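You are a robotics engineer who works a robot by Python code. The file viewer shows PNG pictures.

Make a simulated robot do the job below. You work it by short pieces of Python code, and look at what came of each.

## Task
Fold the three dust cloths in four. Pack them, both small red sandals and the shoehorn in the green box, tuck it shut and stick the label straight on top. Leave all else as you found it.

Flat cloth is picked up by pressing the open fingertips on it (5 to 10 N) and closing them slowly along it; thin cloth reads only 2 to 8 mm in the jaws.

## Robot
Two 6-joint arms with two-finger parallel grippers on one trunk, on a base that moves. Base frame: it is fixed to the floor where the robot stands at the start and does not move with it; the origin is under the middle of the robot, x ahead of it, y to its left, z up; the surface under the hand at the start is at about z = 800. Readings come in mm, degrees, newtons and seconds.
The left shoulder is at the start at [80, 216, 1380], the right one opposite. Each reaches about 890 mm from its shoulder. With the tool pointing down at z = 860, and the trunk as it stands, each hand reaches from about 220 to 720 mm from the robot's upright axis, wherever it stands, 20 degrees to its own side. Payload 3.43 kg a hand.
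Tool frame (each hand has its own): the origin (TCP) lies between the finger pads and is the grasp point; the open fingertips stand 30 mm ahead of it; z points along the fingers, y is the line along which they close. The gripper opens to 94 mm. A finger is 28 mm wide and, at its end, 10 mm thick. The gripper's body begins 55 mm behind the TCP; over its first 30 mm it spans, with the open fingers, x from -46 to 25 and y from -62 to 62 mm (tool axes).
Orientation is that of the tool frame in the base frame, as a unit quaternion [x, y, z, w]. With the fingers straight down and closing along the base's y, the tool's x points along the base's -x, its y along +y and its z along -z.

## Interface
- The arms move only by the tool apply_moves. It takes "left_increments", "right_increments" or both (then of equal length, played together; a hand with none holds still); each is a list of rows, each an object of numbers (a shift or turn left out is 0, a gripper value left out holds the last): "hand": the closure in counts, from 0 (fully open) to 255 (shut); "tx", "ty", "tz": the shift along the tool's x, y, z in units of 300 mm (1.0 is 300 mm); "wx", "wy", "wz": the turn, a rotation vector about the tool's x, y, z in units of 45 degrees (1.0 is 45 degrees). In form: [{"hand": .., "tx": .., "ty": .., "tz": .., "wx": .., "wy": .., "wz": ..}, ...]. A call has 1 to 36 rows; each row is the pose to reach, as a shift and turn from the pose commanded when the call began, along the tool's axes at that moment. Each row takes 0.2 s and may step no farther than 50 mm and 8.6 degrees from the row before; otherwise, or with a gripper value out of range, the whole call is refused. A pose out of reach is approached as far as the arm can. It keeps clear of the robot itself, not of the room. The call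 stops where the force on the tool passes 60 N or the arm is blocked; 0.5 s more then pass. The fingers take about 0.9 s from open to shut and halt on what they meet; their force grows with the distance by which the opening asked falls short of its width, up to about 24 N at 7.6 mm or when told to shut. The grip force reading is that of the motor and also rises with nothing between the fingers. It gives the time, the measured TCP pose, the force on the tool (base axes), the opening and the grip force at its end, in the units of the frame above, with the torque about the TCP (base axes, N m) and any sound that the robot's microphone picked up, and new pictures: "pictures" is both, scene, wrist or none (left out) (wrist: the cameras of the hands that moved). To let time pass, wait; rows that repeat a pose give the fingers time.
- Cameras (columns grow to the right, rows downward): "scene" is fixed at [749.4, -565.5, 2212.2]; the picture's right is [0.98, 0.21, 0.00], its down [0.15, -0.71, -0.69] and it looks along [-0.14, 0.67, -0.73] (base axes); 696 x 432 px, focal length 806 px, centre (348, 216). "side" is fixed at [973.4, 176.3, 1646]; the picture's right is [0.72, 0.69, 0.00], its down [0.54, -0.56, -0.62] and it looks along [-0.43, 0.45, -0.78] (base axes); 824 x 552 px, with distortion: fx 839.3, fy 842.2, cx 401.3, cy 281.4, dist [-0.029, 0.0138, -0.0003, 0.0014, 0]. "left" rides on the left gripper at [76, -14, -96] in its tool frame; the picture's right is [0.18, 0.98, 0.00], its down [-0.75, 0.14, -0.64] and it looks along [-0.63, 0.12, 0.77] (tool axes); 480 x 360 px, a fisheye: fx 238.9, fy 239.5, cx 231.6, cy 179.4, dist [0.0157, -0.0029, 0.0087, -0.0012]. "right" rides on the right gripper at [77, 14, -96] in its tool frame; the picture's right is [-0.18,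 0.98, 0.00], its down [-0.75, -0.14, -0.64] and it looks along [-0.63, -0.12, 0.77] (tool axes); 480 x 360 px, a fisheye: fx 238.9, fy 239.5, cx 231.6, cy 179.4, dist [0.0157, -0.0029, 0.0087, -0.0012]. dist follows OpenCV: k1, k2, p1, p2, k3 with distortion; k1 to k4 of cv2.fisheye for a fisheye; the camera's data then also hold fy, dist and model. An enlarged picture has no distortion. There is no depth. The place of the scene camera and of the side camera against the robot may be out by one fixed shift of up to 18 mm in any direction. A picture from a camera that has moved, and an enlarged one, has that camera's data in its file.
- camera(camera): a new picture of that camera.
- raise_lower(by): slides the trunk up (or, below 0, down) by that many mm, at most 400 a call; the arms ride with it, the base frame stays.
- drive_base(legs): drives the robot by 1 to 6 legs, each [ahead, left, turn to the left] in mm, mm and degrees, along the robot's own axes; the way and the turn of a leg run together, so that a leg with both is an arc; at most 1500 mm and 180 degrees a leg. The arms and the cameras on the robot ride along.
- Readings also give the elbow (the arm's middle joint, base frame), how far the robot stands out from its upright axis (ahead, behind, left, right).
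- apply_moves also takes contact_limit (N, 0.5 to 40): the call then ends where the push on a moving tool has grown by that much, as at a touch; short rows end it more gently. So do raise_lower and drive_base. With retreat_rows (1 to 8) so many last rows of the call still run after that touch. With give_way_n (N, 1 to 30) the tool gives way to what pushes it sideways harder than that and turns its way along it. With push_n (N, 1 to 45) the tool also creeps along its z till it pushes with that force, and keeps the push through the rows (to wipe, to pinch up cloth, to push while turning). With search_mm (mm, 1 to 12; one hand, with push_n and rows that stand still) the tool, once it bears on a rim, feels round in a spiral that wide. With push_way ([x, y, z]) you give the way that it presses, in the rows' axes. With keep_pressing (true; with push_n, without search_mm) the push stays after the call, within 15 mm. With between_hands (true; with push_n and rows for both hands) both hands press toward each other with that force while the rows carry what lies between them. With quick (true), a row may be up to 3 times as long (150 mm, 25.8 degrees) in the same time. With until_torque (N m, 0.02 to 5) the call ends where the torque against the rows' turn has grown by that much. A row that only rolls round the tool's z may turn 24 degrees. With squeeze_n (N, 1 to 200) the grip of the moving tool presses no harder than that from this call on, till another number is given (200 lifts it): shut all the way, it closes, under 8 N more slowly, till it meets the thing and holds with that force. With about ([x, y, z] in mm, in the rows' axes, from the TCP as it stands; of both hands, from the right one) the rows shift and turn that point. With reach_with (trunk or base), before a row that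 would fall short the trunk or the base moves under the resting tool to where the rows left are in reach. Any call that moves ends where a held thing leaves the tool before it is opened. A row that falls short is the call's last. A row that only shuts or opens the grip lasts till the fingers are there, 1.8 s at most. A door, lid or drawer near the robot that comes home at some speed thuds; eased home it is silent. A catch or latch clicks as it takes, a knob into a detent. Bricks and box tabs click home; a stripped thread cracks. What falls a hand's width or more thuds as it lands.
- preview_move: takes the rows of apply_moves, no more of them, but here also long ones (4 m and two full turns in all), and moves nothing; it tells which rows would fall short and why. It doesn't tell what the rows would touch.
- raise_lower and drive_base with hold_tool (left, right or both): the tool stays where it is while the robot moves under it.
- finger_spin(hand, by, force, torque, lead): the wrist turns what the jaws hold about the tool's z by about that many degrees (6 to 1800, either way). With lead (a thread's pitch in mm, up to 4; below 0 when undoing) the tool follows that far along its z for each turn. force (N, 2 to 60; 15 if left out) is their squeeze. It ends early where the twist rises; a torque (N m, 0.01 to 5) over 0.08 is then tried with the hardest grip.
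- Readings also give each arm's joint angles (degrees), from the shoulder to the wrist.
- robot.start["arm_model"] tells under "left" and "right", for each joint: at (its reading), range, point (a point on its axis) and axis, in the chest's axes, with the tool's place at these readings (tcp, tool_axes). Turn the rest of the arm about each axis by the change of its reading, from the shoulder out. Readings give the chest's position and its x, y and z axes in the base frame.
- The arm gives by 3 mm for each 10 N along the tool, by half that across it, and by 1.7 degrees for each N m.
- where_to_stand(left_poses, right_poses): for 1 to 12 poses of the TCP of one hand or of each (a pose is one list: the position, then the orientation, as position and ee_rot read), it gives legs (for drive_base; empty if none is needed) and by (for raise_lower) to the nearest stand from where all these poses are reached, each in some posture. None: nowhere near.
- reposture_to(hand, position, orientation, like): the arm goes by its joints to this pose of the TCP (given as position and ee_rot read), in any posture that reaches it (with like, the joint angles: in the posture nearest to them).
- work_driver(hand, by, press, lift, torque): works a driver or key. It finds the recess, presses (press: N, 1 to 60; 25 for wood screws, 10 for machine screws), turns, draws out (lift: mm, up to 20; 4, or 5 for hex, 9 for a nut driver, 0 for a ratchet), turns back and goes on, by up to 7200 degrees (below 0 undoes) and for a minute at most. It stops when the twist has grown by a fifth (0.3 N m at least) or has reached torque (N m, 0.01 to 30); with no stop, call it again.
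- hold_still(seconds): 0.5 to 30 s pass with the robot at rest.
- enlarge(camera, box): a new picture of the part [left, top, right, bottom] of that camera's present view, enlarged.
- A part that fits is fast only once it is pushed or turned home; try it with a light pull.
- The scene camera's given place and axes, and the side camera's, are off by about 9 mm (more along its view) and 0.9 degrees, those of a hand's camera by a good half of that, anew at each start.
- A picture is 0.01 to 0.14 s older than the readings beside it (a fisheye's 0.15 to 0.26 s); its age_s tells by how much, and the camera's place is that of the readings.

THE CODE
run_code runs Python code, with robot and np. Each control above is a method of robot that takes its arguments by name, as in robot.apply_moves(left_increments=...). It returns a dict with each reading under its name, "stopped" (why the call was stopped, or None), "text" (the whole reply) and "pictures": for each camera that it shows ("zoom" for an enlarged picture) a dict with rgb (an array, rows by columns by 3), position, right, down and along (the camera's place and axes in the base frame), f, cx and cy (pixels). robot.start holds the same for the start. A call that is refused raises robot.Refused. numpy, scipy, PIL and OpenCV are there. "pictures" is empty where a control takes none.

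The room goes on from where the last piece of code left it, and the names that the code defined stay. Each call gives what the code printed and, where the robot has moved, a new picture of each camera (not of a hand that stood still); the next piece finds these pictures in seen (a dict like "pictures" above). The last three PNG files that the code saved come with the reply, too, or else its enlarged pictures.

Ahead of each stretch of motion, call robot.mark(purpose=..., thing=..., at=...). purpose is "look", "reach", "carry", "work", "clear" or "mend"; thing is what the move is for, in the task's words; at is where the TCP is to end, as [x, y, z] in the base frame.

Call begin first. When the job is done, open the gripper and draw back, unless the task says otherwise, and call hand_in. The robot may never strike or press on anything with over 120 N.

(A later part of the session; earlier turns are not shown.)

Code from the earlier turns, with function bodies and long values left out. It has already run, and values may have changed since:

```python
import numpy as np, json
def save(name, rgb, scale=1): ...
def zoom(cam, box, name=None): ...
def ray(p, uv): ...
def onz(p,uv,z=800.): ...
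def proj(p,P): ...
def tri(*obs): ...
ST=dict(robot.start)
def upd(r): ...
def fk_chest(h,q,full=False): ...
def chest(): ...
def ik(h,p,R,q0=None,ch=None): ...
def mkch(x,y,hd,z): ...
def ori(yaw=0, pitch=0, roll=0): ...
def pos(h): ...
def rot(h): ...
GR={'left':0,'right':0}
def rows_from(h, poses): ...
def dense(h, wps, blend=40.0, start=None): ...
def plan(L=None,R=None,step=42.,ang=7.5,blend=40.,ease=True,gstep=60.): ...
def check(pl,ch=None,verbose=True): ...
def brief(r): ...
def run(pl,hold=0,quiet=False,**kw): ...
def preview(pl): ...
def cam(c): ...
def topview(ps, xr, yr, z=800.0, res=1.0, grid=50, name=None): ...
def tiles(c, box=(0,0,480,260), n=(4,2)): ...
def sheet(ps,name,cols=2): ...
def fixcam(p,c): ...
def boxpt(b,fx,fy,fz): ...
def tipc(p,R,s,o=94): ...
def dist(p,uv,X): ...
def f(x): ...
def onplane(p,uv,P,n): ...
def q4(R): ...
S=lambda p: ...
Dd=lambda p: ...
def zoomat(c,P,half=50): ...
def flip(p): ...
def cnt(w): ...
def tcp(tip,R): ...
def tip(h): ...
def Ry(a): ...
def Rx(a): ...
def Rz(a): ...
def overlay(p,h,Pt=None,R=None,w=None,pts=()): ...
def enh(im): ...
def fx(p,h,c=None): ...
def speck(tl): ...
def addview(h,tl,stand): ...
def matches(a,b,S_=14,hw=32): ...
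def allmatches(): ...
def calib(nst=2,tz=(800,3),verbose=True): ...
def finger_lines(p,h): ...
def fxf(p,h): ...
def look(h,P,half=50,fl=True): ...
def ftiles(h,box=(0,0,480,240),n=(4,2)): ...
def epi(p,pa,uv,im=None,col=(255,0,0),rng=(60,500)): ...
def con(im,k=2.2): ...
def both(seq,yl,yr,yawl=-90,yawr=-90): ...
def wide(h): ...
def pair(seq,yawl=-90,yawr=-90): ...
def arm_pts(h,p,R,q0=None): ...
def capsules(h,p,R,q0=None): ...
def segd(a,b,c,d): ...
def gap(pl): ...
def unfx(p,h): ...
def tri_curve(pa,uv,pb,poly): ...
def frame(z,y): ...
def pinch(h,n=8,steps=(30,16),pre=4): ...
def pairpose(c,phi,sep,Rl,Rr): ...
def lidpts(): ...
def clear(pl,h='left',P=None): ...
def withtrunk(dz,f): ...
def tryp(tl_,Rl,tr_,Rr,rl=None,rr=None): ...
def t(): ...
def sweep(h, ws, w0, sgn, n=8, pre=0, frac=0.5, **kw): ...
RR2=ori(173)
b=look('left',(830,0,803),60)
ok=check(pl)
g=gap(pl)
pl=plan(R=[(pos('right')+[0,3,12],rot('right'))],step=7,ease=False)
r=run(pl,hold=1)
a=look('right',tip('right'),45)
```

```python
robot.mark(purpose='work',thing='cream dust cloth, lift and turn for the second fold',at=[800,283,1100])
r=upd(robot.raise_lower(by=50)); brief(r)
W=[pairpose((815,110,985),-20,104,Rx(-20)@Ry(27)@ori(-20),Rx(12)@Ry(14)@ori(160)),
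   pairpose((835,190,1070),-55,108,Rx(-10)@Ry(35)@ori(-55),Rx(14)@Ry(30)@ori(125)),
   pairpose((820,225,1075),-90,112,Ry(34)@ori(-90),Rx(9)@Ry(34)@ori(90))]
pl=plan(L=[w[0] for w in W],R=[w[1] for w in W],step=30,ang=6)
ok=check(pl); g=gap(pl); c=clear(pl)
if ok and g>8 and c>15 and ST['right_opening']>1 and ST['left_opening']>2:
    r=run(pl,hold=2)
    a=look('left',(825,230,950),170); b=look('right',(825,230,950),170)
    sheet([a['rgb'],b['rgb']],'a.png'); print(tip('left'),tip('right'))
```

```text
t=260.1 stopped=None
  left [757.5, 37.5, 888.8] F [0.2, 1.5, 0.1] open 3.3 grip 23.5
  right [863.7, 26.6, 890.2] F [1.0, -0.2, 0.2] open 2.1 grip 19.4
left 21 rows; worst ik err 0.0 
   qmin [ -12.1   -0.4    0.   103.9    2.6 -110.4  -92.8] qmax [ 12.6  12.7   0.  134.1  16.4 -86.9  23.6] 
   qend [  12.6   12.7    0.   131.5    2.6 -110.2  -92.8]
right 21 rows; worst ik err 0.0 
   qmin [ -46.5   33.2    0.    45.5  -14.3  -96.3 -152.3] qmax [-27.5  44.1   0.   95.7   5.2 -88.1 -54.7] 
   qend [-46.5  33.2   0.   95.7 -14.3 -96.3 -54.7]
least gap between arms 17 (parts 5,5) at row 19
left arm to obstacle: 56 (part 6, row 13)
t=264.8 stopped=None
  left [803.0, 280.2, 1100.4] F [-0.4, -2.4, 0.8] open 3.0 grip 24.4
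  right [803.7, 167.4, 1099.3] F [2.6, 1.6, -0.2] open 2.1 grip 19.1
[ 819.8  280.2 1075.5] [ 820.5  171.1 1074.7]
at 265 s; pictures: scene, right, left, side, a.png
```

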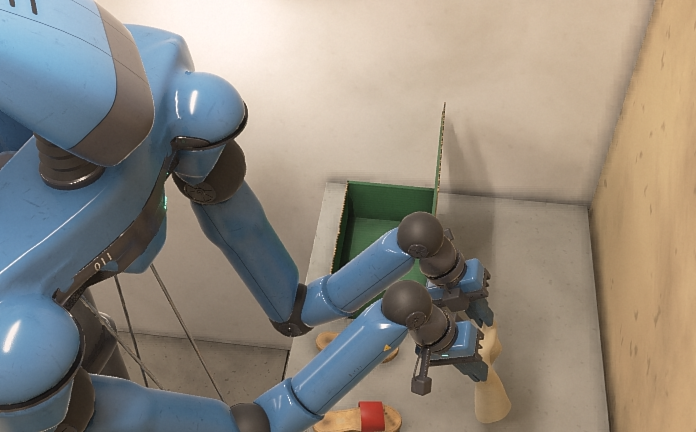

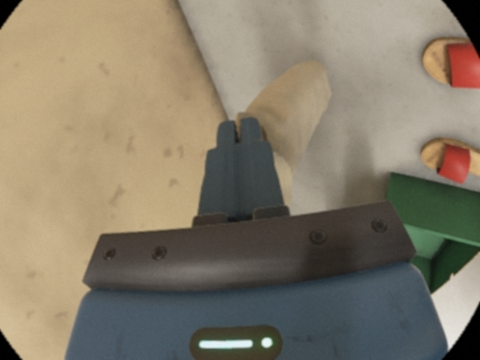

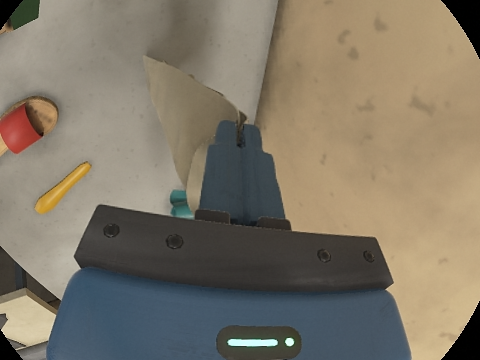

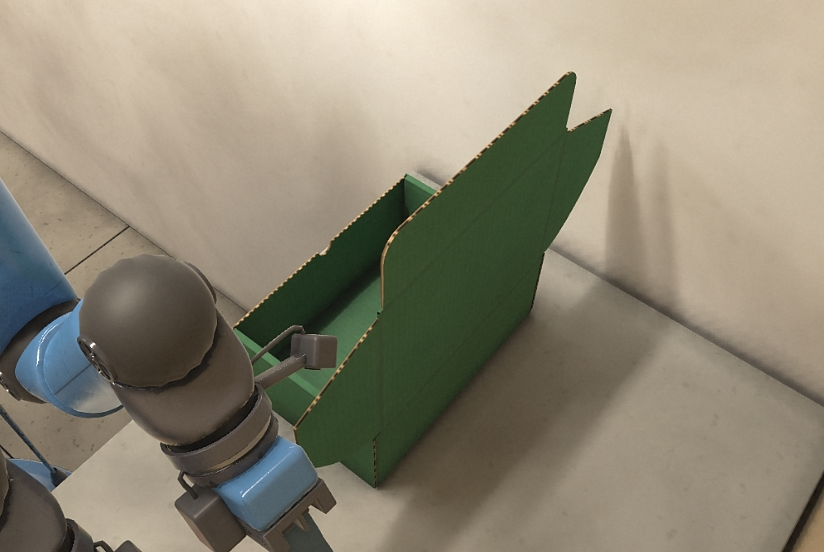

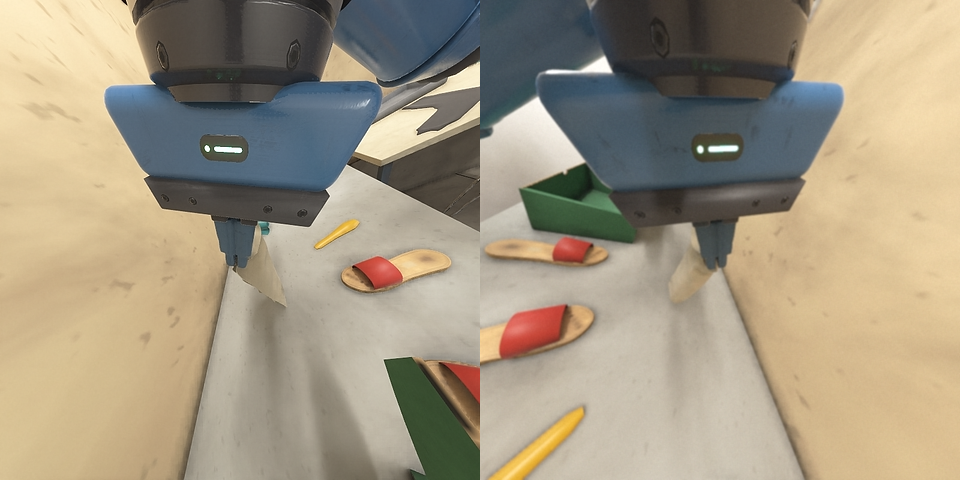

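```python
a=look('left',(825,250,930),60); b=look('right',(825,200,930),60)
c=S(zoom('scene',[440,300,560,430]))
sheet([con(a['rgb'],2),con(b['rgb'],2)],'a.png'); save('b.png',con(c['rgb'],2))
d=look('left',tip('left'),40); e=look('right',tip('right'),40); sheet([con(d['rgb'],2),con(e['rgb'],2)],'c.png')
```

```text
at 265 s; pictures: a.png, b.png, c.png
```

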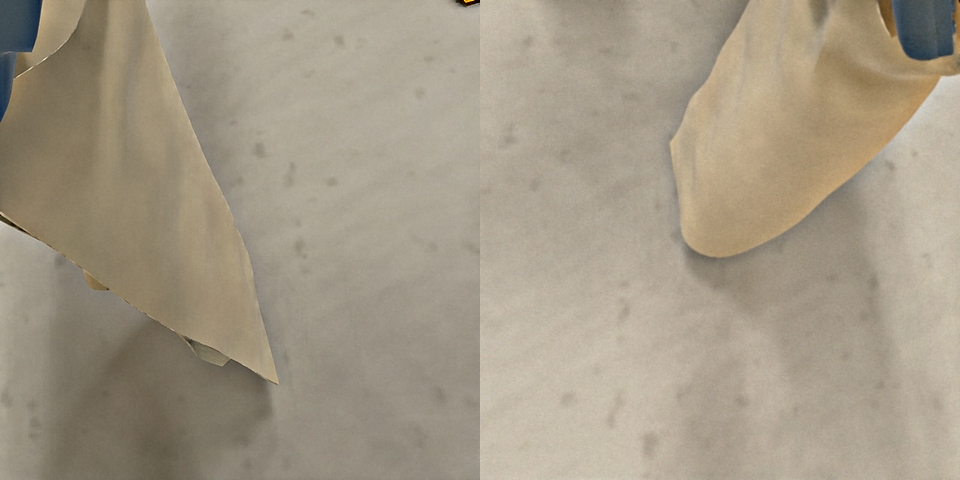

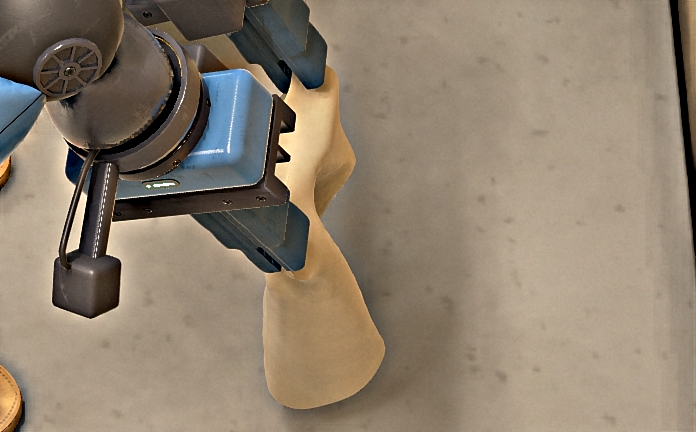

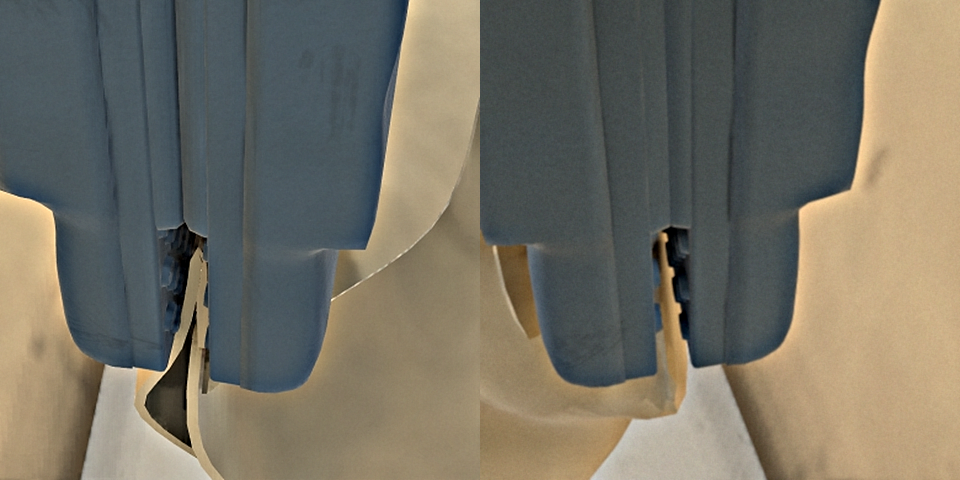

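```python
def two(seq,yl,yr,sl=0,sr=9):
    L=[];R=[]
    for x,z,pt in seq:
        xl,xr=(x if np.ndim(x) else (x,x))
        Rl=Rx(sl)@Ry(pt)@ori(-90); Rr=Rx(sr)@Ry(pt)@ori(90)
        L.append((tcp((xl,yl,z),Rl),Rl)); R.append((tcp((xr,yr,z),Rr),Rr))
    return dict(L=L,R=R)
robot.mark(purpose='work',thing='cream dust cloth, lay the strip out for the second fold',at=[945,280,935])
pl=plan(**two([(775,1070,35),(742,1056,36),(782,1028,35),(867,975,33),(958,912,30)],279,165),step=22,blend=25)
ok=check(pl); g=gap(pl); c=clear(pl)
if ok and g>8 and c>10:
    r=run(pl,hold=1)
    topview(wide('left'),(720,980),(130,340),803,0.4,20,'a.png'); topview(wide('right'),(720,980),(130,340),803,0.4,20,'b.png')
    c=S(zoom('scene',[400,330,560,430])); save('c.png',con(c['rgb'],2)); print(tip('left'),tip('right'))
```

```text
left 17 rows; worst ik err 0.0 
   qmin [  11.    -0.6    0.    85.3    1.5 -110.4  -93.4] qmax [ 13.5  21.9   0.  142.9   3.2 -77.2 -92.8] 
   qend [ 11.   21.9   0.   85.3   1.5 -77.2 -92.8]
right 17 rows; worst ik err 0.0 
   qmin [-52.1  23.5   0.   27.1 -18.5 -99.  -54.9] qmax [-37.4  54.2   0.  107.8  -9.2 -51.2 -51.1] 
   qend [-37.4  54.2   0.   27.1  -9.3 -51.2 -54.4]
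least gap between arms 14 (parts 5,5) at row 0
left arm to obstacle: 18 (part 6, row 7)
t=269.2 stopped=None
  left [943.1, 277.9, 938.3] F [-0.5, -5.7, 0.4] open 3.0 grip 24.0
  right [942.1, 162.1, 938.4] F [0.3, 6.0, 0.3] open 2.1 grip 19.8
[958.2 277.8 912.4] [957.2 166.3 912.8]
at 269 s; pictures: scene, right, left, side, a.png, b.png, c.png
```

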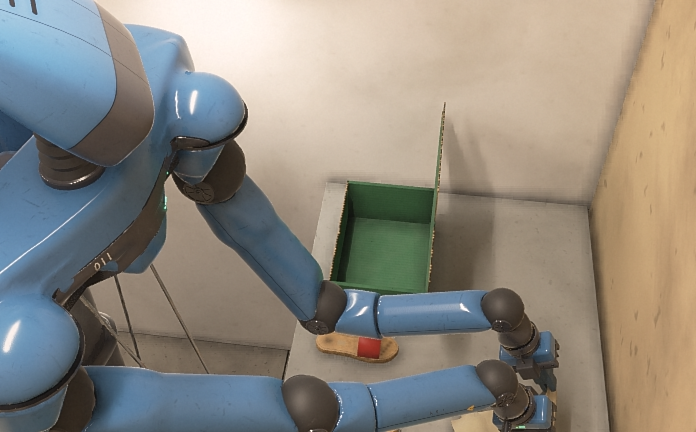

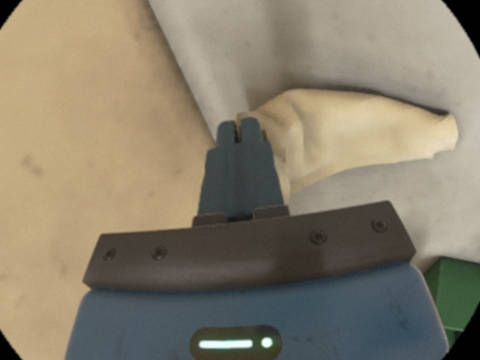

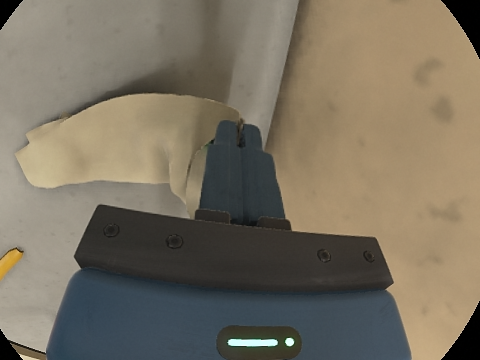

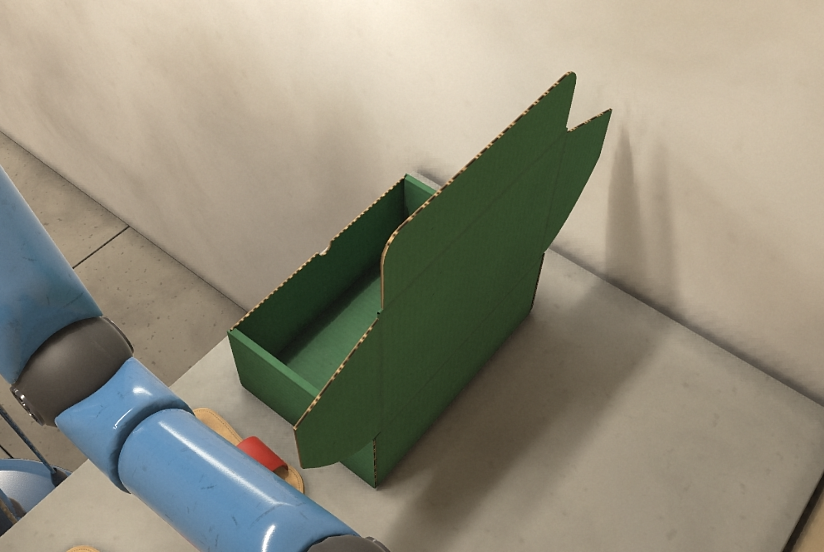

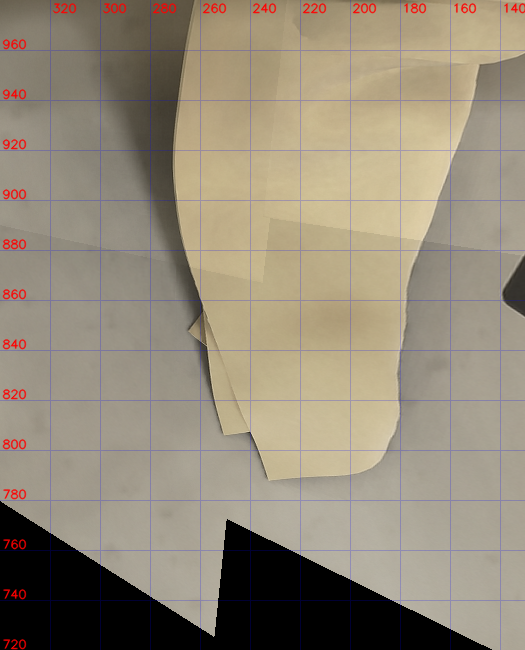

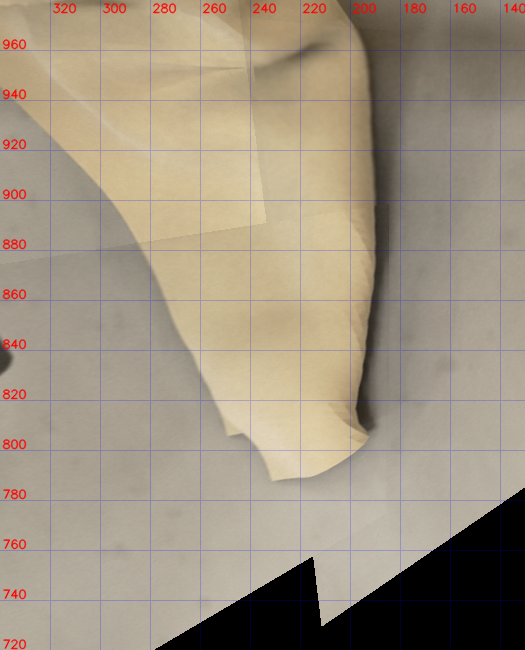

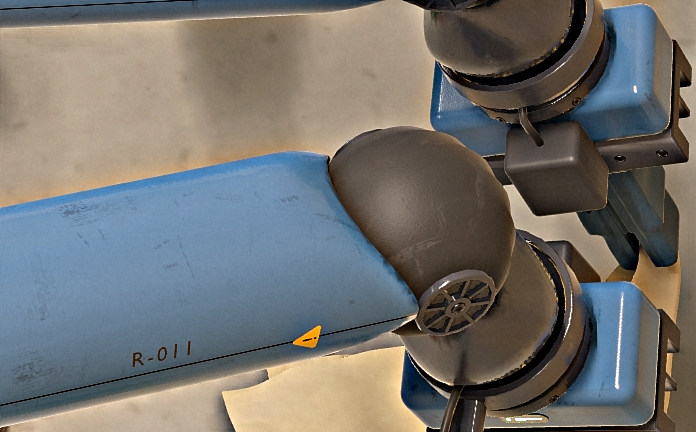

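```python
a=look('left',(830,230,805),60); b=look('right',(830,220,805),60)
sheet([con(a['rgb'],2),con(b['rgb'],2)],'a.png')
a=look('left',(910,240,840),70); b=look('right',(910,200,840),70)
sheet([con(a['rgb'],2),con(b['rgb'],2)],'b.png')
c=S(zoom('scene',[440,400,500,432])); save('c.png',con(c['rgb'],2))
```

```text
at 269 s; pictures: a.png, b.png, c.png
```

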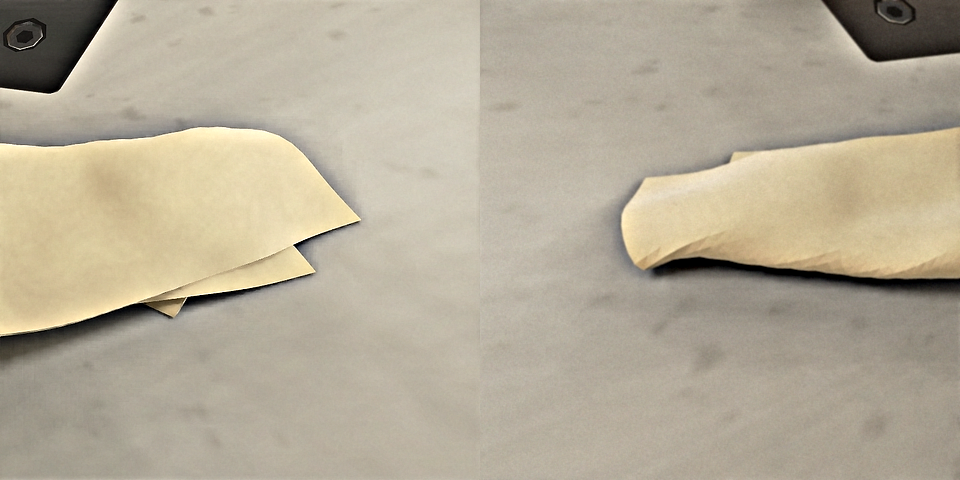

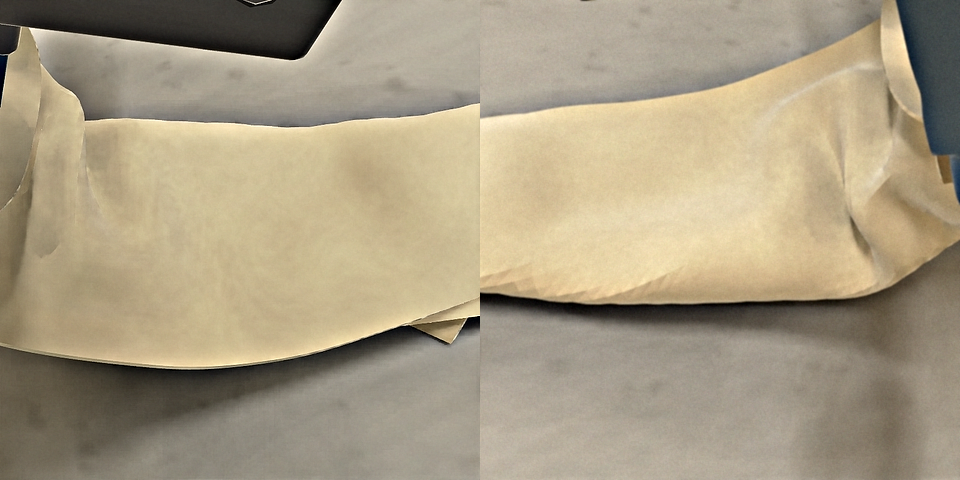

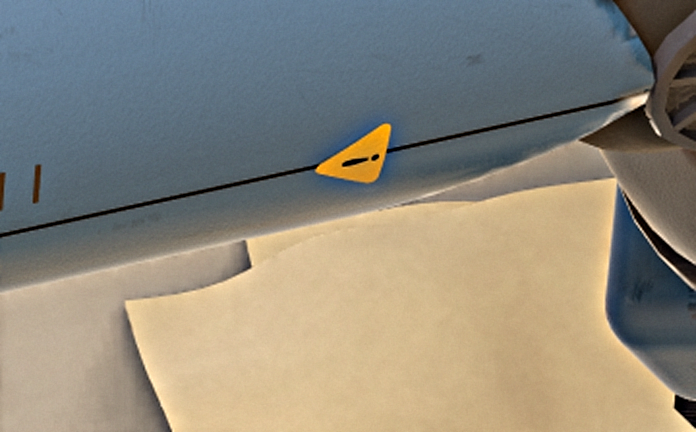

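```python
robot.mark(purpose='mend',thing='cream dust cloth, crease side rolled under',at=[880,275,1110])
d1=two([(955,1000,36)],275,167,0,8); d2=two([(925,1095,40)],262,156,0,7)
pl=plan(L=d1['L']+d2['L'],R=d1['R']+d2['R'],step=42,blend=40)
ok=check(pl); g=gap(pl); c=clear(pl)
if ok and g>4 and c>10:
    r=run(pl,hold=3)
    a=look('left',(925,230,930),75); b=look('right',(925,190,930),75)
    c=S(zoom('scene',[480,300,600,430]))
    sheet([con(a['rgb'],2),con(b['rgb'],2)],'a.png'); save('b.png',con(c['rgb'],2)); print(tip('left'),tip('right'))
```

```text
left 6 rows; worst ik err 0.0 
   qmin [  9.1  21.4   0.   88.7   0.6 -98.4 -92.7] qmax [ 10.9  23.5   0.  114.9   1.7 -78.8 -90.6] 
   qend [  9.1  23.5   0.  114.9   0.6 -98.4 -90.6]
right 6 rows; worst ik err 0.0 
   qmin [-40.8  43.4   0.   37.2 -15.6 -83.3 -58.3] qmax [-37.8  50.6   0.   77.5  -9.7 -56.6 -54.9] 
   qend [-40.8  43.4   0.   77.5 -15.6 -83.3 -58.3]
least gap between arms 7 (parts 5,5) at row 5
left arm to obstacle: 31 (part 1, row 0)
t=271.1 stopped=None
  left [906.7, 262.5, 1117.4] F [1.3, 1.2, 0.7] open 3.0 grip 24.3
  right [907.2, 152.4, 1117.5] F [-0.2, -1.1, 1.4] open 2.1 grip 19.2
[ 925.8  262.7 1094.3] [ 926.4  155.  1094.6]
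at 272 s; pictures: scene, right, left, side, a.png, b.png
```

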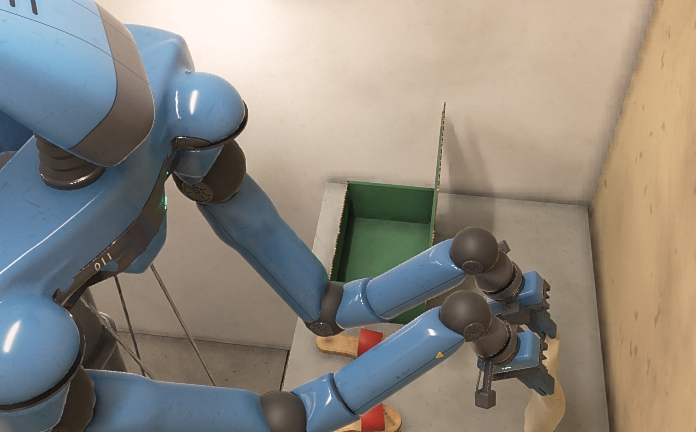

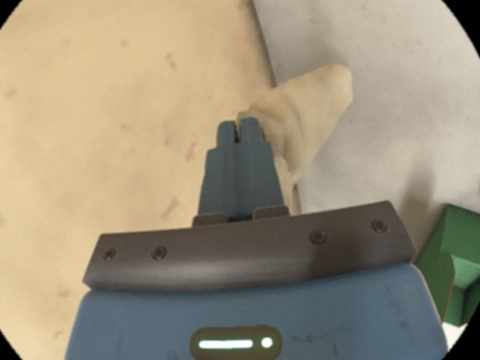

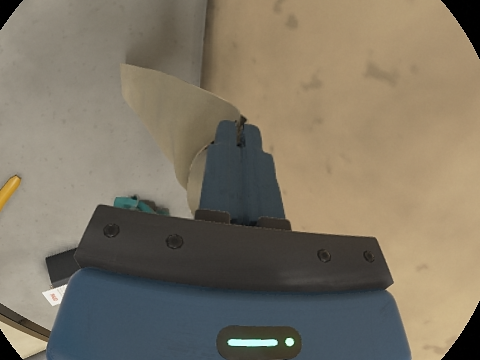

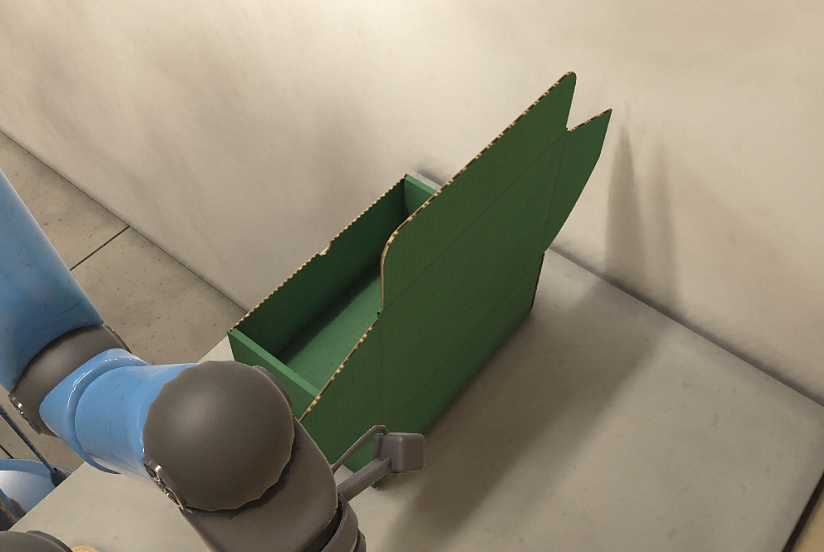

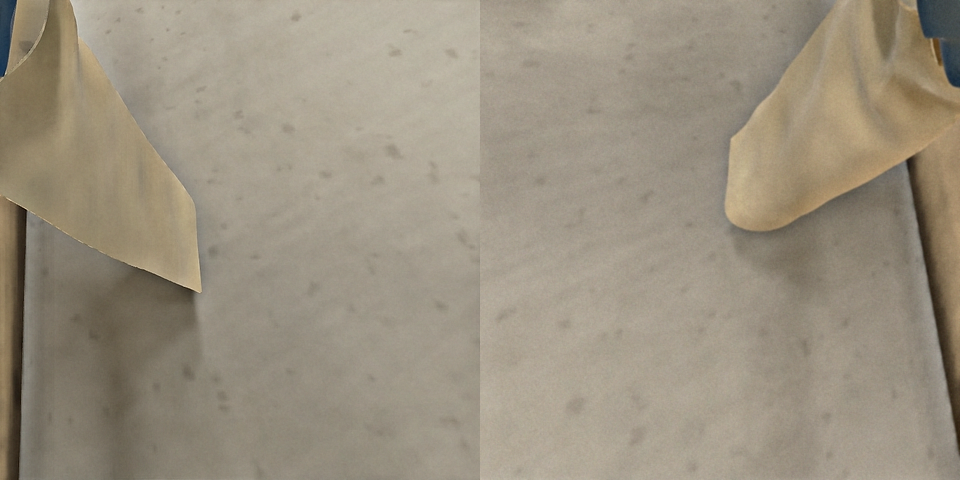

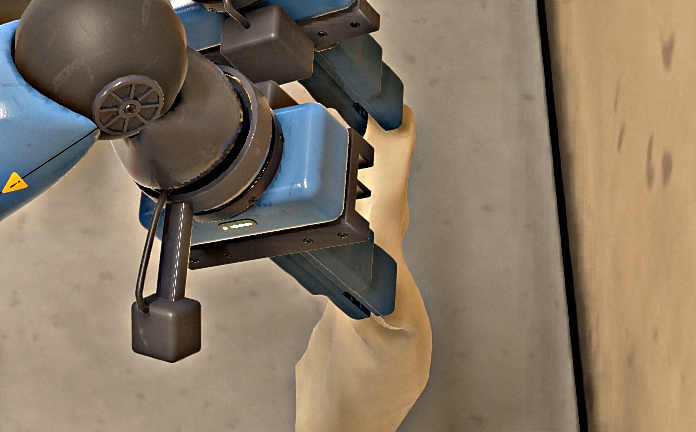

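```python
for dz in (0,60,120):
  for (x,yl,pl_,pr,sr) in [(860,200,30,0,4),(840,180,35,-5,4),(880,160,30,0,4),(830,150,35,-15,4)]:
    print(dz,x,yl,pl_,pr,end=' '); withtrunk(dz,lambda:tryp((x,yl,1085),Ry(pl_)@ori(-90),(x,yl-108,1085),Rx(sr)@Ry(pr)@ori(90)))
```

```text
0 860 200 30 0   L [   0.   22.    0.  121.   -4. -113.  -85.] 0  R [ -32.   56.    0.   61.    4. -115.  -65.] 6 | least gap between arms 15 (parts 5,5) at row 0
left arm to obstacle: 130 (part 1, row 0)
0 840 180 35 -5   L [  -4.   17.    0.  127.   -7. -109.  -82.] 0  R [ -30.   58.    0.   55.    6. -115.  -66.] 31 | least gap between arms 24 (parts 3,3) at row 0
left arm to obstacle: 128 (part 6, row 0)
0 880 160 30 0   L [  -5.   25.    0.  116.   -7. -111.  -81.] 0  R [ -28.   56.    0.   60.    4. -115.  -69.] 4 | least gap between arms 15 (parts 5,5) at row 0
left arm to obstacle: 143 (part 1, row 0)
0 830 150 35 -15   L [  -9.   16.    0.  128.  -10. -110.  -79.] 0  R [ -27.   69.    0.   31.    9. -115.  -69.] 39 | least gap between arms 32 (parts 3,3) at row 0
left arm to obstacle: 144 (part 6, row 0)
60 860 200 30 0   L [   0.   15.    0.  118.   -4. -103.  -84.] 0  R [ -32.   51.    0.   60.    4. -109.  -65.] 0 | least gap between arms 15 (parts 5,5) at row 0
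left arm to obstacle: 135 (part 6, row 0)
60 840 180 35 -5   L [ -4.  10.   0. 123.  -7. -98. -81.] 0  R [ -30.   50.    0.   62.    6. -115.  -66.] 1 | least gap between arms 24 (parts 3,3) at row 0
left arm to obstacle: 128 (part 6, row 0)
60 880 160 30 0   L [  -5.   19.    0.  112.   -7. -101.  -80.] 0  R [ -28.   52.    0.   58.    4. -109.  -69.] 0 | least gap between arms 15 (parts 5,5) at row 0
left arm to obstacle: 162 (part 1, row 0)
60 830 150 35 -15   L [ -9.   9.   0. 123. -10. -99. -77.] 0  R [ -27.   57.    0.   45.    9. -115.  -69.] 17 | least gap between arms 32 (parts 3,3) at row 0
left arm to obstacle: 144 (part 6, row 0)
120 860 200 30 0   L [  0.  10.   0. 112.  -4. -93. -83.] 0  R [ -32.   49.    0.   53.    4. -100.  -66.] 0 | least gap between arms 15 (parts 5,5) at row 0
left arm to obstacle: 135 (part 6, row 0)
120 840 180 35 -5   L [ -4.   5.   0. 117.  -7. -87. -80.] 0  R [ -30.   47.    0.   56.    6. -107.  -67.] 0 | least gap between arms 24 (parts 3,3) at row 0
left arm to obstacle: 128 (part 6, row 0)
120 880 160 30 0   L [ -5.  14.   0. 107.  -7. -91. -79.] 0  R [ -28.   50.    0.   51.    4. -100.  -70.] 0 | least gap between arms 15 (parts 5,5) at row 0
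left arm to obstacle: 164 (part 6, row 0)
120 830 150 35 -15   L [ -9.   4.   0. 117. -10. -88. -75.] 0  R [ -27.   52.    0.   46.    9. -111.  -70.] 0 | least gap between arms 32 (parts 3,3) at row 0
left arm to obstacle: 144 (part 6, row 0)
at 272 s; pictures: none, as the robot has not moved
```

```python
robot.mark(purpose='mend',thing='cream dust cloth, let the crease hang straight',at=[860,200,1115])
r=upd(robot.raise_lower(by=70)); 
Rl=Ry(24)@ori(-90); Rr=Rx(5)@Ry(0)@ori(90)
pl=plan(L=[(tcp((862,200,1085),Rl),Rl)],R=[(tcp((862,93,1085),Rr),Rr)],step=35,ang=7.5)
ok=check(pl); g=gap(pl); c=clear(pl)
if ok and g>4 and c>10:
    r=run(pl,hold=3)
    a=look('left',(862,170,930),75); b=look('right',(862,130,930),75)
    c=S(zoom('scene',[460,310,580,432]))
    sheet([con(a['rgb'],2),con(b['rgb'],2)],'a.png'); save('b.png',con(c['rgb'],2)); print(tip('left'),tip('right'))
```

```text
left 7 rows; worst ik err 0.0 
   qmin [   0.5   18.5    0.   112.8   -3.3 -107.5  -90.4] qmax [  8.3  23.2   0.  114.6  -0.2 -99.5 -84. ] 
   qend [   0.5   18.5    0.   112.8   -3.3 -107.5  -84. ]
right 7 rows; worst ik err 0.0 
   qmin [ -40.    44.     0.    58.4  -13.9 -107.2  -65.2] qmax [-31.5  50.8   0.   76.5   4.8 -86.  -59.2] 
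   qend [ -31.5   50.8    0.    58.4    4.8 -107.2  -65.2]
least gap between arms 7 (parts 5,5) at row 0
left arm to obstacle: 136 (part 1, row 0)
t=275.5 stopped=None
  left [849.6, 199.3, 1113.0] F [-0.5, 2.3, 0.5] open 3.0 grip 24.0
  right [861.5, 90.3, 1115.8] F [1.8, 1.6, -1.3] open 2.1 grip 18.8
[ 861.8  199.2 1085.6] [ 861.5   92.9 1085.9]
at 276 s; pictures: scene, right, left, side, a.png, b.png
```

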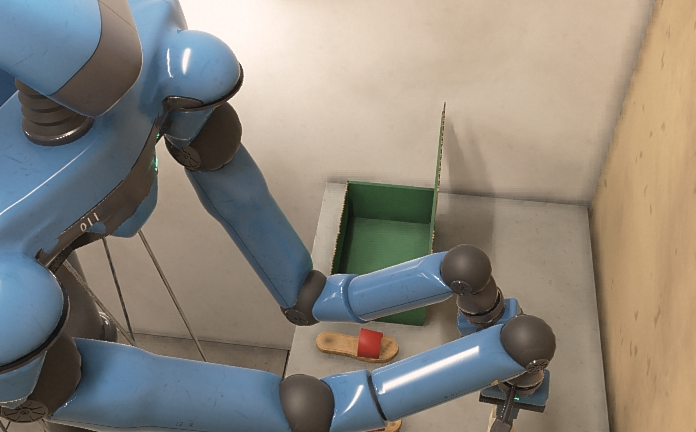

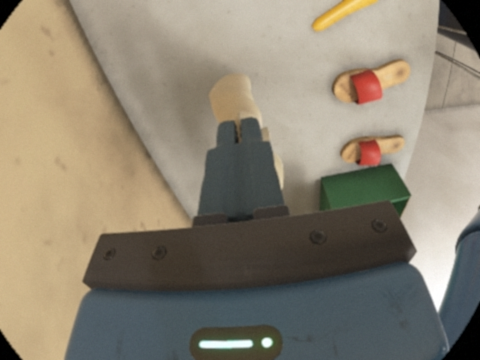

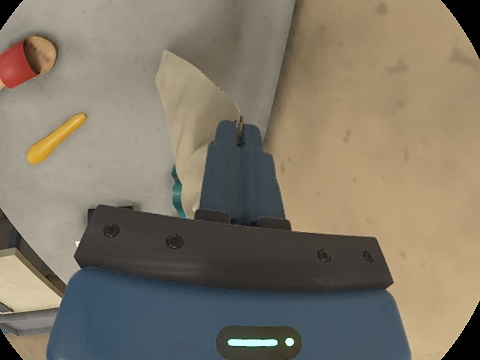

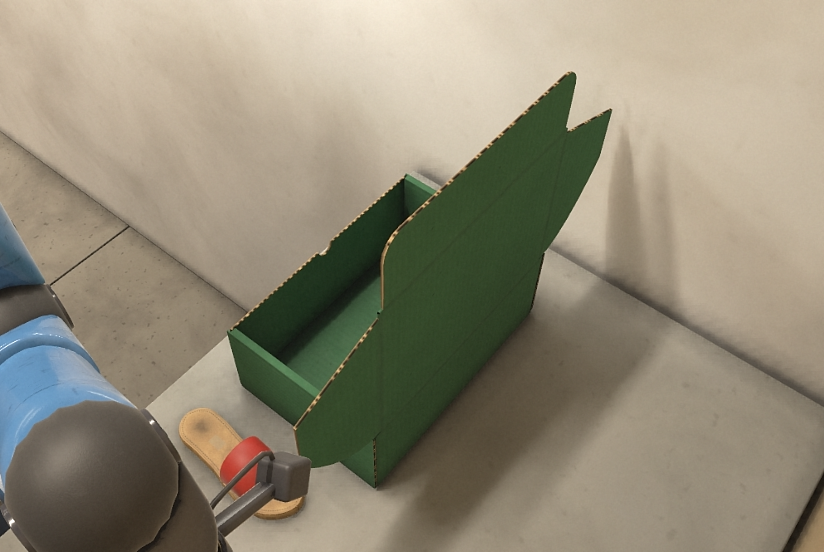

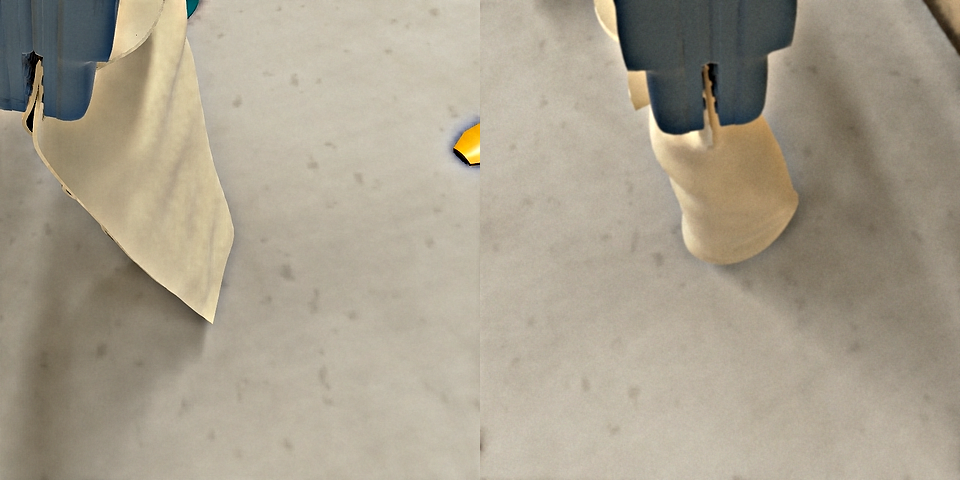

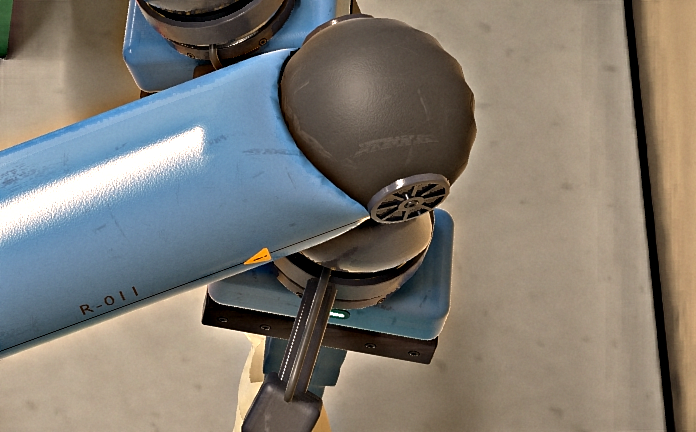

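```python
a=look('left',(850,170,850),50); b=look('right',(870,140,850),50)
sheet([con(a['rgb'],2),con(b['rgb'],2)],'a.png')
print(a['position'],b['position'])
ta=topview([a],(790,950),(60,240),848,0.33,20,'b.png'); tb=topview([b],(790,950),(60,240),848,0.33,20,'c.png')
```

```text
[ 795.5  278.2 1197.4] [ 850.9    7.  1207.2]
at 277 s; pictures: a.png, b.png, c.png
```

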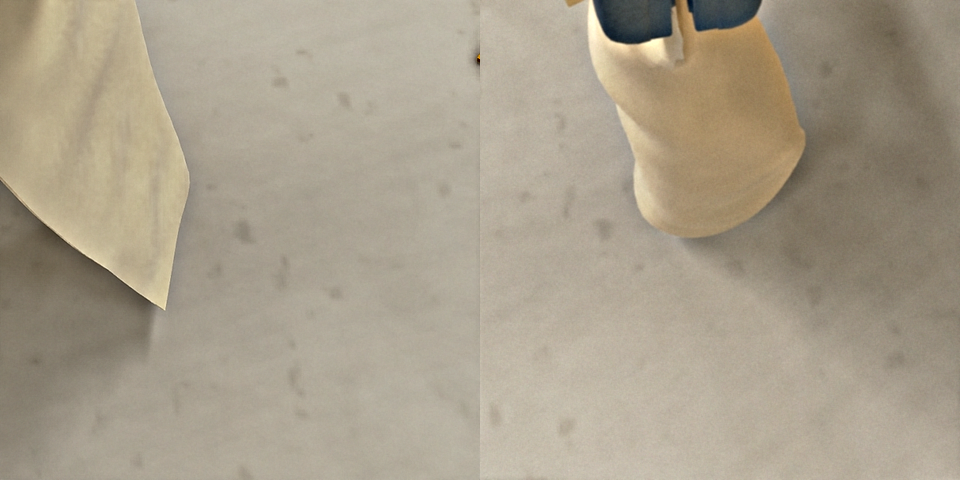

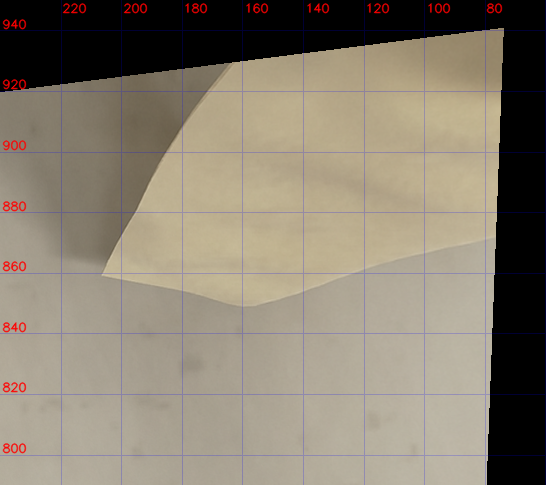

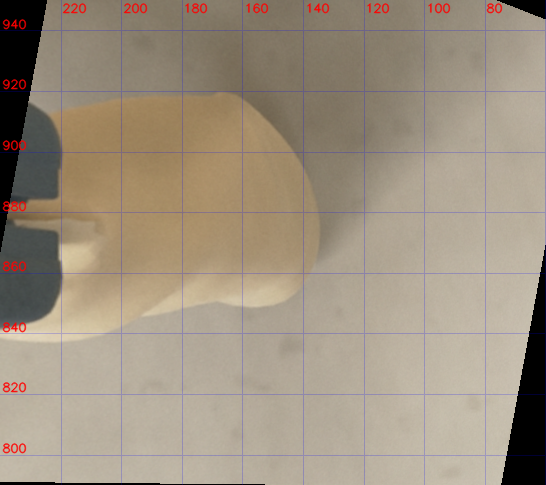

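```python
def withbase(x,y,hd,z,f):
    o1,o2=list(ST['chest position']),[list(v) for v in ST['chest axes']]
    c,R=mkch(x,y,hd,z); ST['chest position']=list(c); ST['chest axes']=[list(v) for v in R.T]
    try: return f()
    finally: ST['chest position'],ST['chest axes']=o1,o2
def pp(c,phi,sep,l,r_):
    # l, r_: (lean of the fingers toward the cloth's inner side, lean toward the right hand's side)
    Z=Rz(phi); Rl=Z@Rx(l[0])@Ry(l[1])@ori(0); Rr=Z@Rx(r_[0])@Ry(r_[1])@ori(180)
    d=Z@np.array([1.,0,0])*sep/2; c=np.array(c,float)
    return c-d,Rl,c+d,Rr
print(np.round(Rz(-90)@Rx(24)@ori(0)-Ry(24)@ori(-90),2).max(), np.round(Rz(-90)@Ry(-5)@ori(180)-Rx(5)@ori(90),2).max())
SEQ=[((832,262,1075),-56,106,(24,0),(0,-5)),((828,245,1035),-56,106,(24,0),(0,-5)),((820,170,985),-40,106,(12,6),(4,-2)),((815,95,930),-15,106,(-5,12),(8,0)),((812,35,895),0,106,(-15,14),(10,0)),
     ((812,110,880),0,106,(-20,14),(0,0)),((812,200,815),0,106,(-24,12),(-5,0))]
def ev(seq):
    for s in seq: tryp(*pp(*s))
for b in [(262,95,7,1380),(262,95,7,1300),(270,110,15,1380)]:
    print('base',b); withbase(*b,lambda:ev(SEQ))
```

```text
0.0 -0.0
base (262, 95, 7, 1380)
  L [ -16.   22.    0.  116.  -19. -115.  -59.] 26  R [ -25.   52.    0.   64.    6. -115.  -90.] 27 | least gap between arms 11 (parts 5,5) at row 0
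left arm to obstacle: 80 (part 7, row 0)
  L [ -19.   20.    0.  114.  -19. -115.  -55.] 4  R [ -23.   46.    0.   70.    6. -115.  -91.] 15 | least gap between arms 11 (parts 5,5) at row 0
left arm to obstacle: 66 (part 6, row 0)
  L [ -25.   20.    0.  106.  -10. -115.  -28.] 6  R [ -18.   35.    0.   82.    4. -115. -113.] 0 | least gap between arms 12 (parts 5,5) at row 0
left arm to obstacle: 97 (part 6, row 0)
  L [ -31.   18.    0.  100.    3. -105.   10.] 0  R [ -11.   29.    0.   83.    7. -107. -145.] 0 | least gap between arms 16 (parts 3,1) at row 0
left arm to obstacle: 140 (part 1, row 0)
  L [-37.  16.   0.  94.   6. -90.  33.] 0  R [  -5.   26.    0.   80.   10. -104. -166.] 0 | least gap between arms 13 (parts 3,1) at row 0
left arm to obstacle: 173 (part 1, row 0)
  L [-26.   9.   0.  99.  14. -88.  23.] 0  R [ -17.   32.    0.   68.   -0. -101. -156.] 0 | least gap between arms 25 (parts 3,1) at row 0
left arm to obstacle: 103 (part 1, row 0)
  L [-11.   6.   0.  91.  23. -83.   6.] 0  R [ -27.   52.    0.   20.   -4.  -75. -145.] 0 | least gap between arms 21 (parts 5,5) at row 0
left arm to obstacle: 3 (part 1, row 0)
base (262, 95, 7, 1300)
  L [ -16.   27.    0.  118.  -21. -115.  -62.] 74  R [ -25.   67.    0.   47.    6. -115.  -90.] 61 | least gap between arms 11 (parts 5,5) at row 0
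left arm to obstacle: 79 (part 1, row 0)
  L [ -19.   24.    0.  117.  -21. -115.  -58.] 53  R [ -23.   57.    0.   60.    6. -115.  -91.] 57 | least gap between arms 11 (parts 5,5) at row 0
left arm to obstacle: 66 (part 6, row 0)
  L [ -25.   23.    0.  111.  -11. -115.  -29.] 58  R [ -18.   41.    0.   81.    4. -115. -113.] 48 | least gap between arms 5 (parts 3,1) at row 0
left arm to obstacle: 97 (part 6, row 0)
  L [ -31.   23.    0.  107.    3. -115.   11.] 11  R [ -11.   33.    0.   89.    8. -115. -143.] 18 | least gap between arms -4 (parts 3,1) at row 0
left arm to obstacle: 134 (part 1, row 0)
  L [ -37.   20.    0.  103.    6. -103.   34.] 0  R [  -5.   30.    0.   89.   11. -115. -163.] 7 | least gap between arms -10 (parts 3,1) at row 0
left arm to obstacle: 172 (part 1, row 0)
  L [ -26.   13.    0.  109.   14. -102.   26.] 0  R [ -17.   35.    0.   78.   -0. -113. -156.] 0 | least gap between arms 3 (parts 3,1) at row 0
left arm to obstacle: 102 (part 1, row 0)
  L [-11.   8.   0. 103.  23. -96.  12.] 0  R [ -27.   44.    0.   50.   -4.  -97. -147.] 0 | least gap between arms 21 (parts 5,5) at row 0
left arm to obstacle: 3 (part 1, row 0)
base (270, 110, 15, 1380)
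  L [ -26.   26.    0.  110.  -19. -115.  -56.] 19  R [ -16.   44.    0.   76.    6. -115.  -90.] 63 | least gap between arms 11 (parts 5,5) at row 0
left arm to obstacle: 80 (part 7, row 0)
  L [ -29.   24.    0.  108.  -19. -114.  -53.] 0  R [ -14.   38.    0.   81.    6. -115.  -92.] 47 | least gap between arms 11 (parts 5,5) at row 0
left arm to obstacle: 66 (part 6, row 0)
  L [ -35.   24.    0.  100.  -10. -114.  -26.] 0  R [  -8.   28.    0.   92.    4. -115. -115.] 22 | least gap between arms 12 (parts 2,1) at row 0
left arm to obstacle: 97 (part 6, row 0)
  L [ -40.   22.    0.   93.    3. -102.   11.] 0  R [  -1.   22.    0.   94.    7. -112. -146.] 0 | least gap between arms 6 (parts 3,1) at row 0
left arm to obstacle: 140 (part 1, row 0)
  L [-46.  21.   0.  87.   5. -88.  33.] 0  R [   6.   20.    0.   91.   10. -108. -168.] 0 | least gap between arms 2 (parts 3,1) at row 0
left arm to obstacle: 172 (part 1, row 0)
  L [-35.  14.   0.  93.  13. -86.  24.] 0  R [  -7.   24.    0.   81.   -0. -106. -158.] 0 | least gap between arms 14 (parts 3,1) at row 0
left arm to obstacle: 102 (part 1, row 0)
  L [-21.  10.   0.  85.  22. -81.   8.] 0  R [ -18.   34.    0.   53.   -4.  -90. -147.] 0 | least gap between arms 21 (parts 5,5) at row 0
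left arm to obstacle: 3 (part 1, row 0)
at 277 s; pictures: none, as the robot has not moved
```

```python
SEQ=[((840,255,1075),-56,106,(26,0),(0,-5)),((836,240,1035),-56,106,(26,0),(0,-5)),((830,165,985),-40,106,(14,6),(4,-2)),((826,90,930),-15,106,(-3,12),(8,0)),((824,30,895),0,106,(-14,14),(8,0)),
     ((824,105,880),0,106,(-18,14),(0,0))]
END=[((824,190,815),0,106,(-20,14),(-6,3))]
for b in [(258,92,2),(262,95,7)]:
    print('base',b); withbase(*b,1450,lambda:ev(SEQ)); withbase(*b,1340,lambda:ev(SEQ[-1:]+END))
```

```text
base (258, 92, 2)
  L [ -12.   16.    0.  114.  -19. -110.  -56.] 0  R [ -28.   51.    0.   55.    5. -107.  -92.] 0 | least gap between arms 12 (parts 5,5) at row 0
left arm to obstacle: 90 (part 7, row 0)
  L [ -14.   12.    0.  111.  -19. -104.  -52.] 0  R [ -27.   48.    0.   55.    5. -103.  -93.] 0 | least gap between arms 12 (parts 5,5) at row 0
left arm to obstacle: 65 (part 6, row 0)
  L [ -21.   14.    0.  101.  -11. -105.  -26.] 0  R [ -22.   38.    0.   64.    4. -100. -115.] 0 | least gap between arms 7 (parts 1,1) at row 0
left arm to obstacle: 103 (part 6, row 0)
  L [-26.  14.   0.  92.   1. -94.  10.] 0  R [ -16.   33.    0.   63.    7.  -92. -147.] 0 | least gap between arms 20 (parts 5,5) at row 0
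left arm to obstacle: 153 (part 1, row 0)
  L [-32.  14.   0.  84.   5. -79.  32.] 0  R [ -11.   33.    0.   57.    8.  -88. -168.] 0 | least gap between arms 25 (parts 1,1) at row 0
left arm to obstacle: 177 (part 1, row 0)
  L [-21.   8.   0.  89.  12. -77.  21.] 0  R [ -21.   42.    0.   38.   -0.  -80. -157.] 0 | least gap between arms 24 (parts 5,5) at row 0
left arm to obstacle: 112 (part 1, row 0)
  L [-21.  11.   0. 105.  12. -96.  25.] 0  R [ -21.   40.    0.   63.   -0. -102. -157.] 0 | least gap between arms 18 (parts 3,1) at row 0
left arm to obstacle: 110 (part 1, row 0)
  L [ -8.   5.   0. 100.  18. -88.  11.] 0  R [ -31.   57.    0.   17.   -7.  -75. -145.] 0 | least gap between arms 19 (parts 5,5) at row 0
left arm to obstacle: 27 (part 1, row 0)
base (262, 95, 7)
  L [ -18.   18.    0.  111.  -19. -109.  -55.] 0  R [ -24.   46.    0.   65.    5. -112.  -91.] 0 | least gap between arms 12 (parts 5,5) at row 0
left arm to obstacle: 90 (part 7, row 0)
  L [ -20.   15.    0.  107.  -19. -103.  -51.] 0  R [ -23.   42.    0.   65.    5. -108.  -93.] 0 | least gap between arms 12 (parts 5,5) at row 0
left arm to obstacle: 65 (part 6, row 0)
  L [ -26.   17.    0.   98.  -11. -104.  -25.] 0  R [ -17.   33.    0.   72.    4. -103. -115.] 0 | least gap between arms 7 (parts 1,1) at row 0
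left arm to obstacle: 103 (part 6, row 0)
  L [-32.  17.   0.  88.   1. -92.  10.] 0  R [ -10.   28.    0.   71.    7.  -95. -147.] 0 | least gap between arms 20 (parts 5,5) at row 0
left arm to obstacle: 153 (part 1, row 0)
  L [-37.  17.   0.  80.   5. -78.  32.] 0  R [  -5.   28.    0.   66.    8.  -92. -168.] 0 | least gap between arms 21 (parts 1,1) at row 0
left arm to obstacle: 178 (part 1, row 0)
  L [-27.  11.   0.  85.  12. -77.  21.] 0  R [ -16.   35.    0.   51.   -0.  -86. -157.] 0 | least gap between arms 24 (parts 5,5) at row 0
left arm to obstacle: 112 (part 1, row 0)
  L [-27.  13.   0. 101.  12. -95.  25.] 0  R [ -16.   35.    0.   71.   -0. -106. -157.] 0 | least gap between arms 11 (parts 3,1) at row 0
left arm to obstacle: 109 (part 1, row 0)
  L [-14.   8.   0.  97.  17. -87.  12.] 0  R [ -26.   44.    0.   42.   -7.  -87. -147.] 0 | least gap between arms 19 (parts 5,5) at row 0
left arm to obstacle: 27 (part 1, row 0)
at 277 s; pictures: none, as the robot has not moved
```

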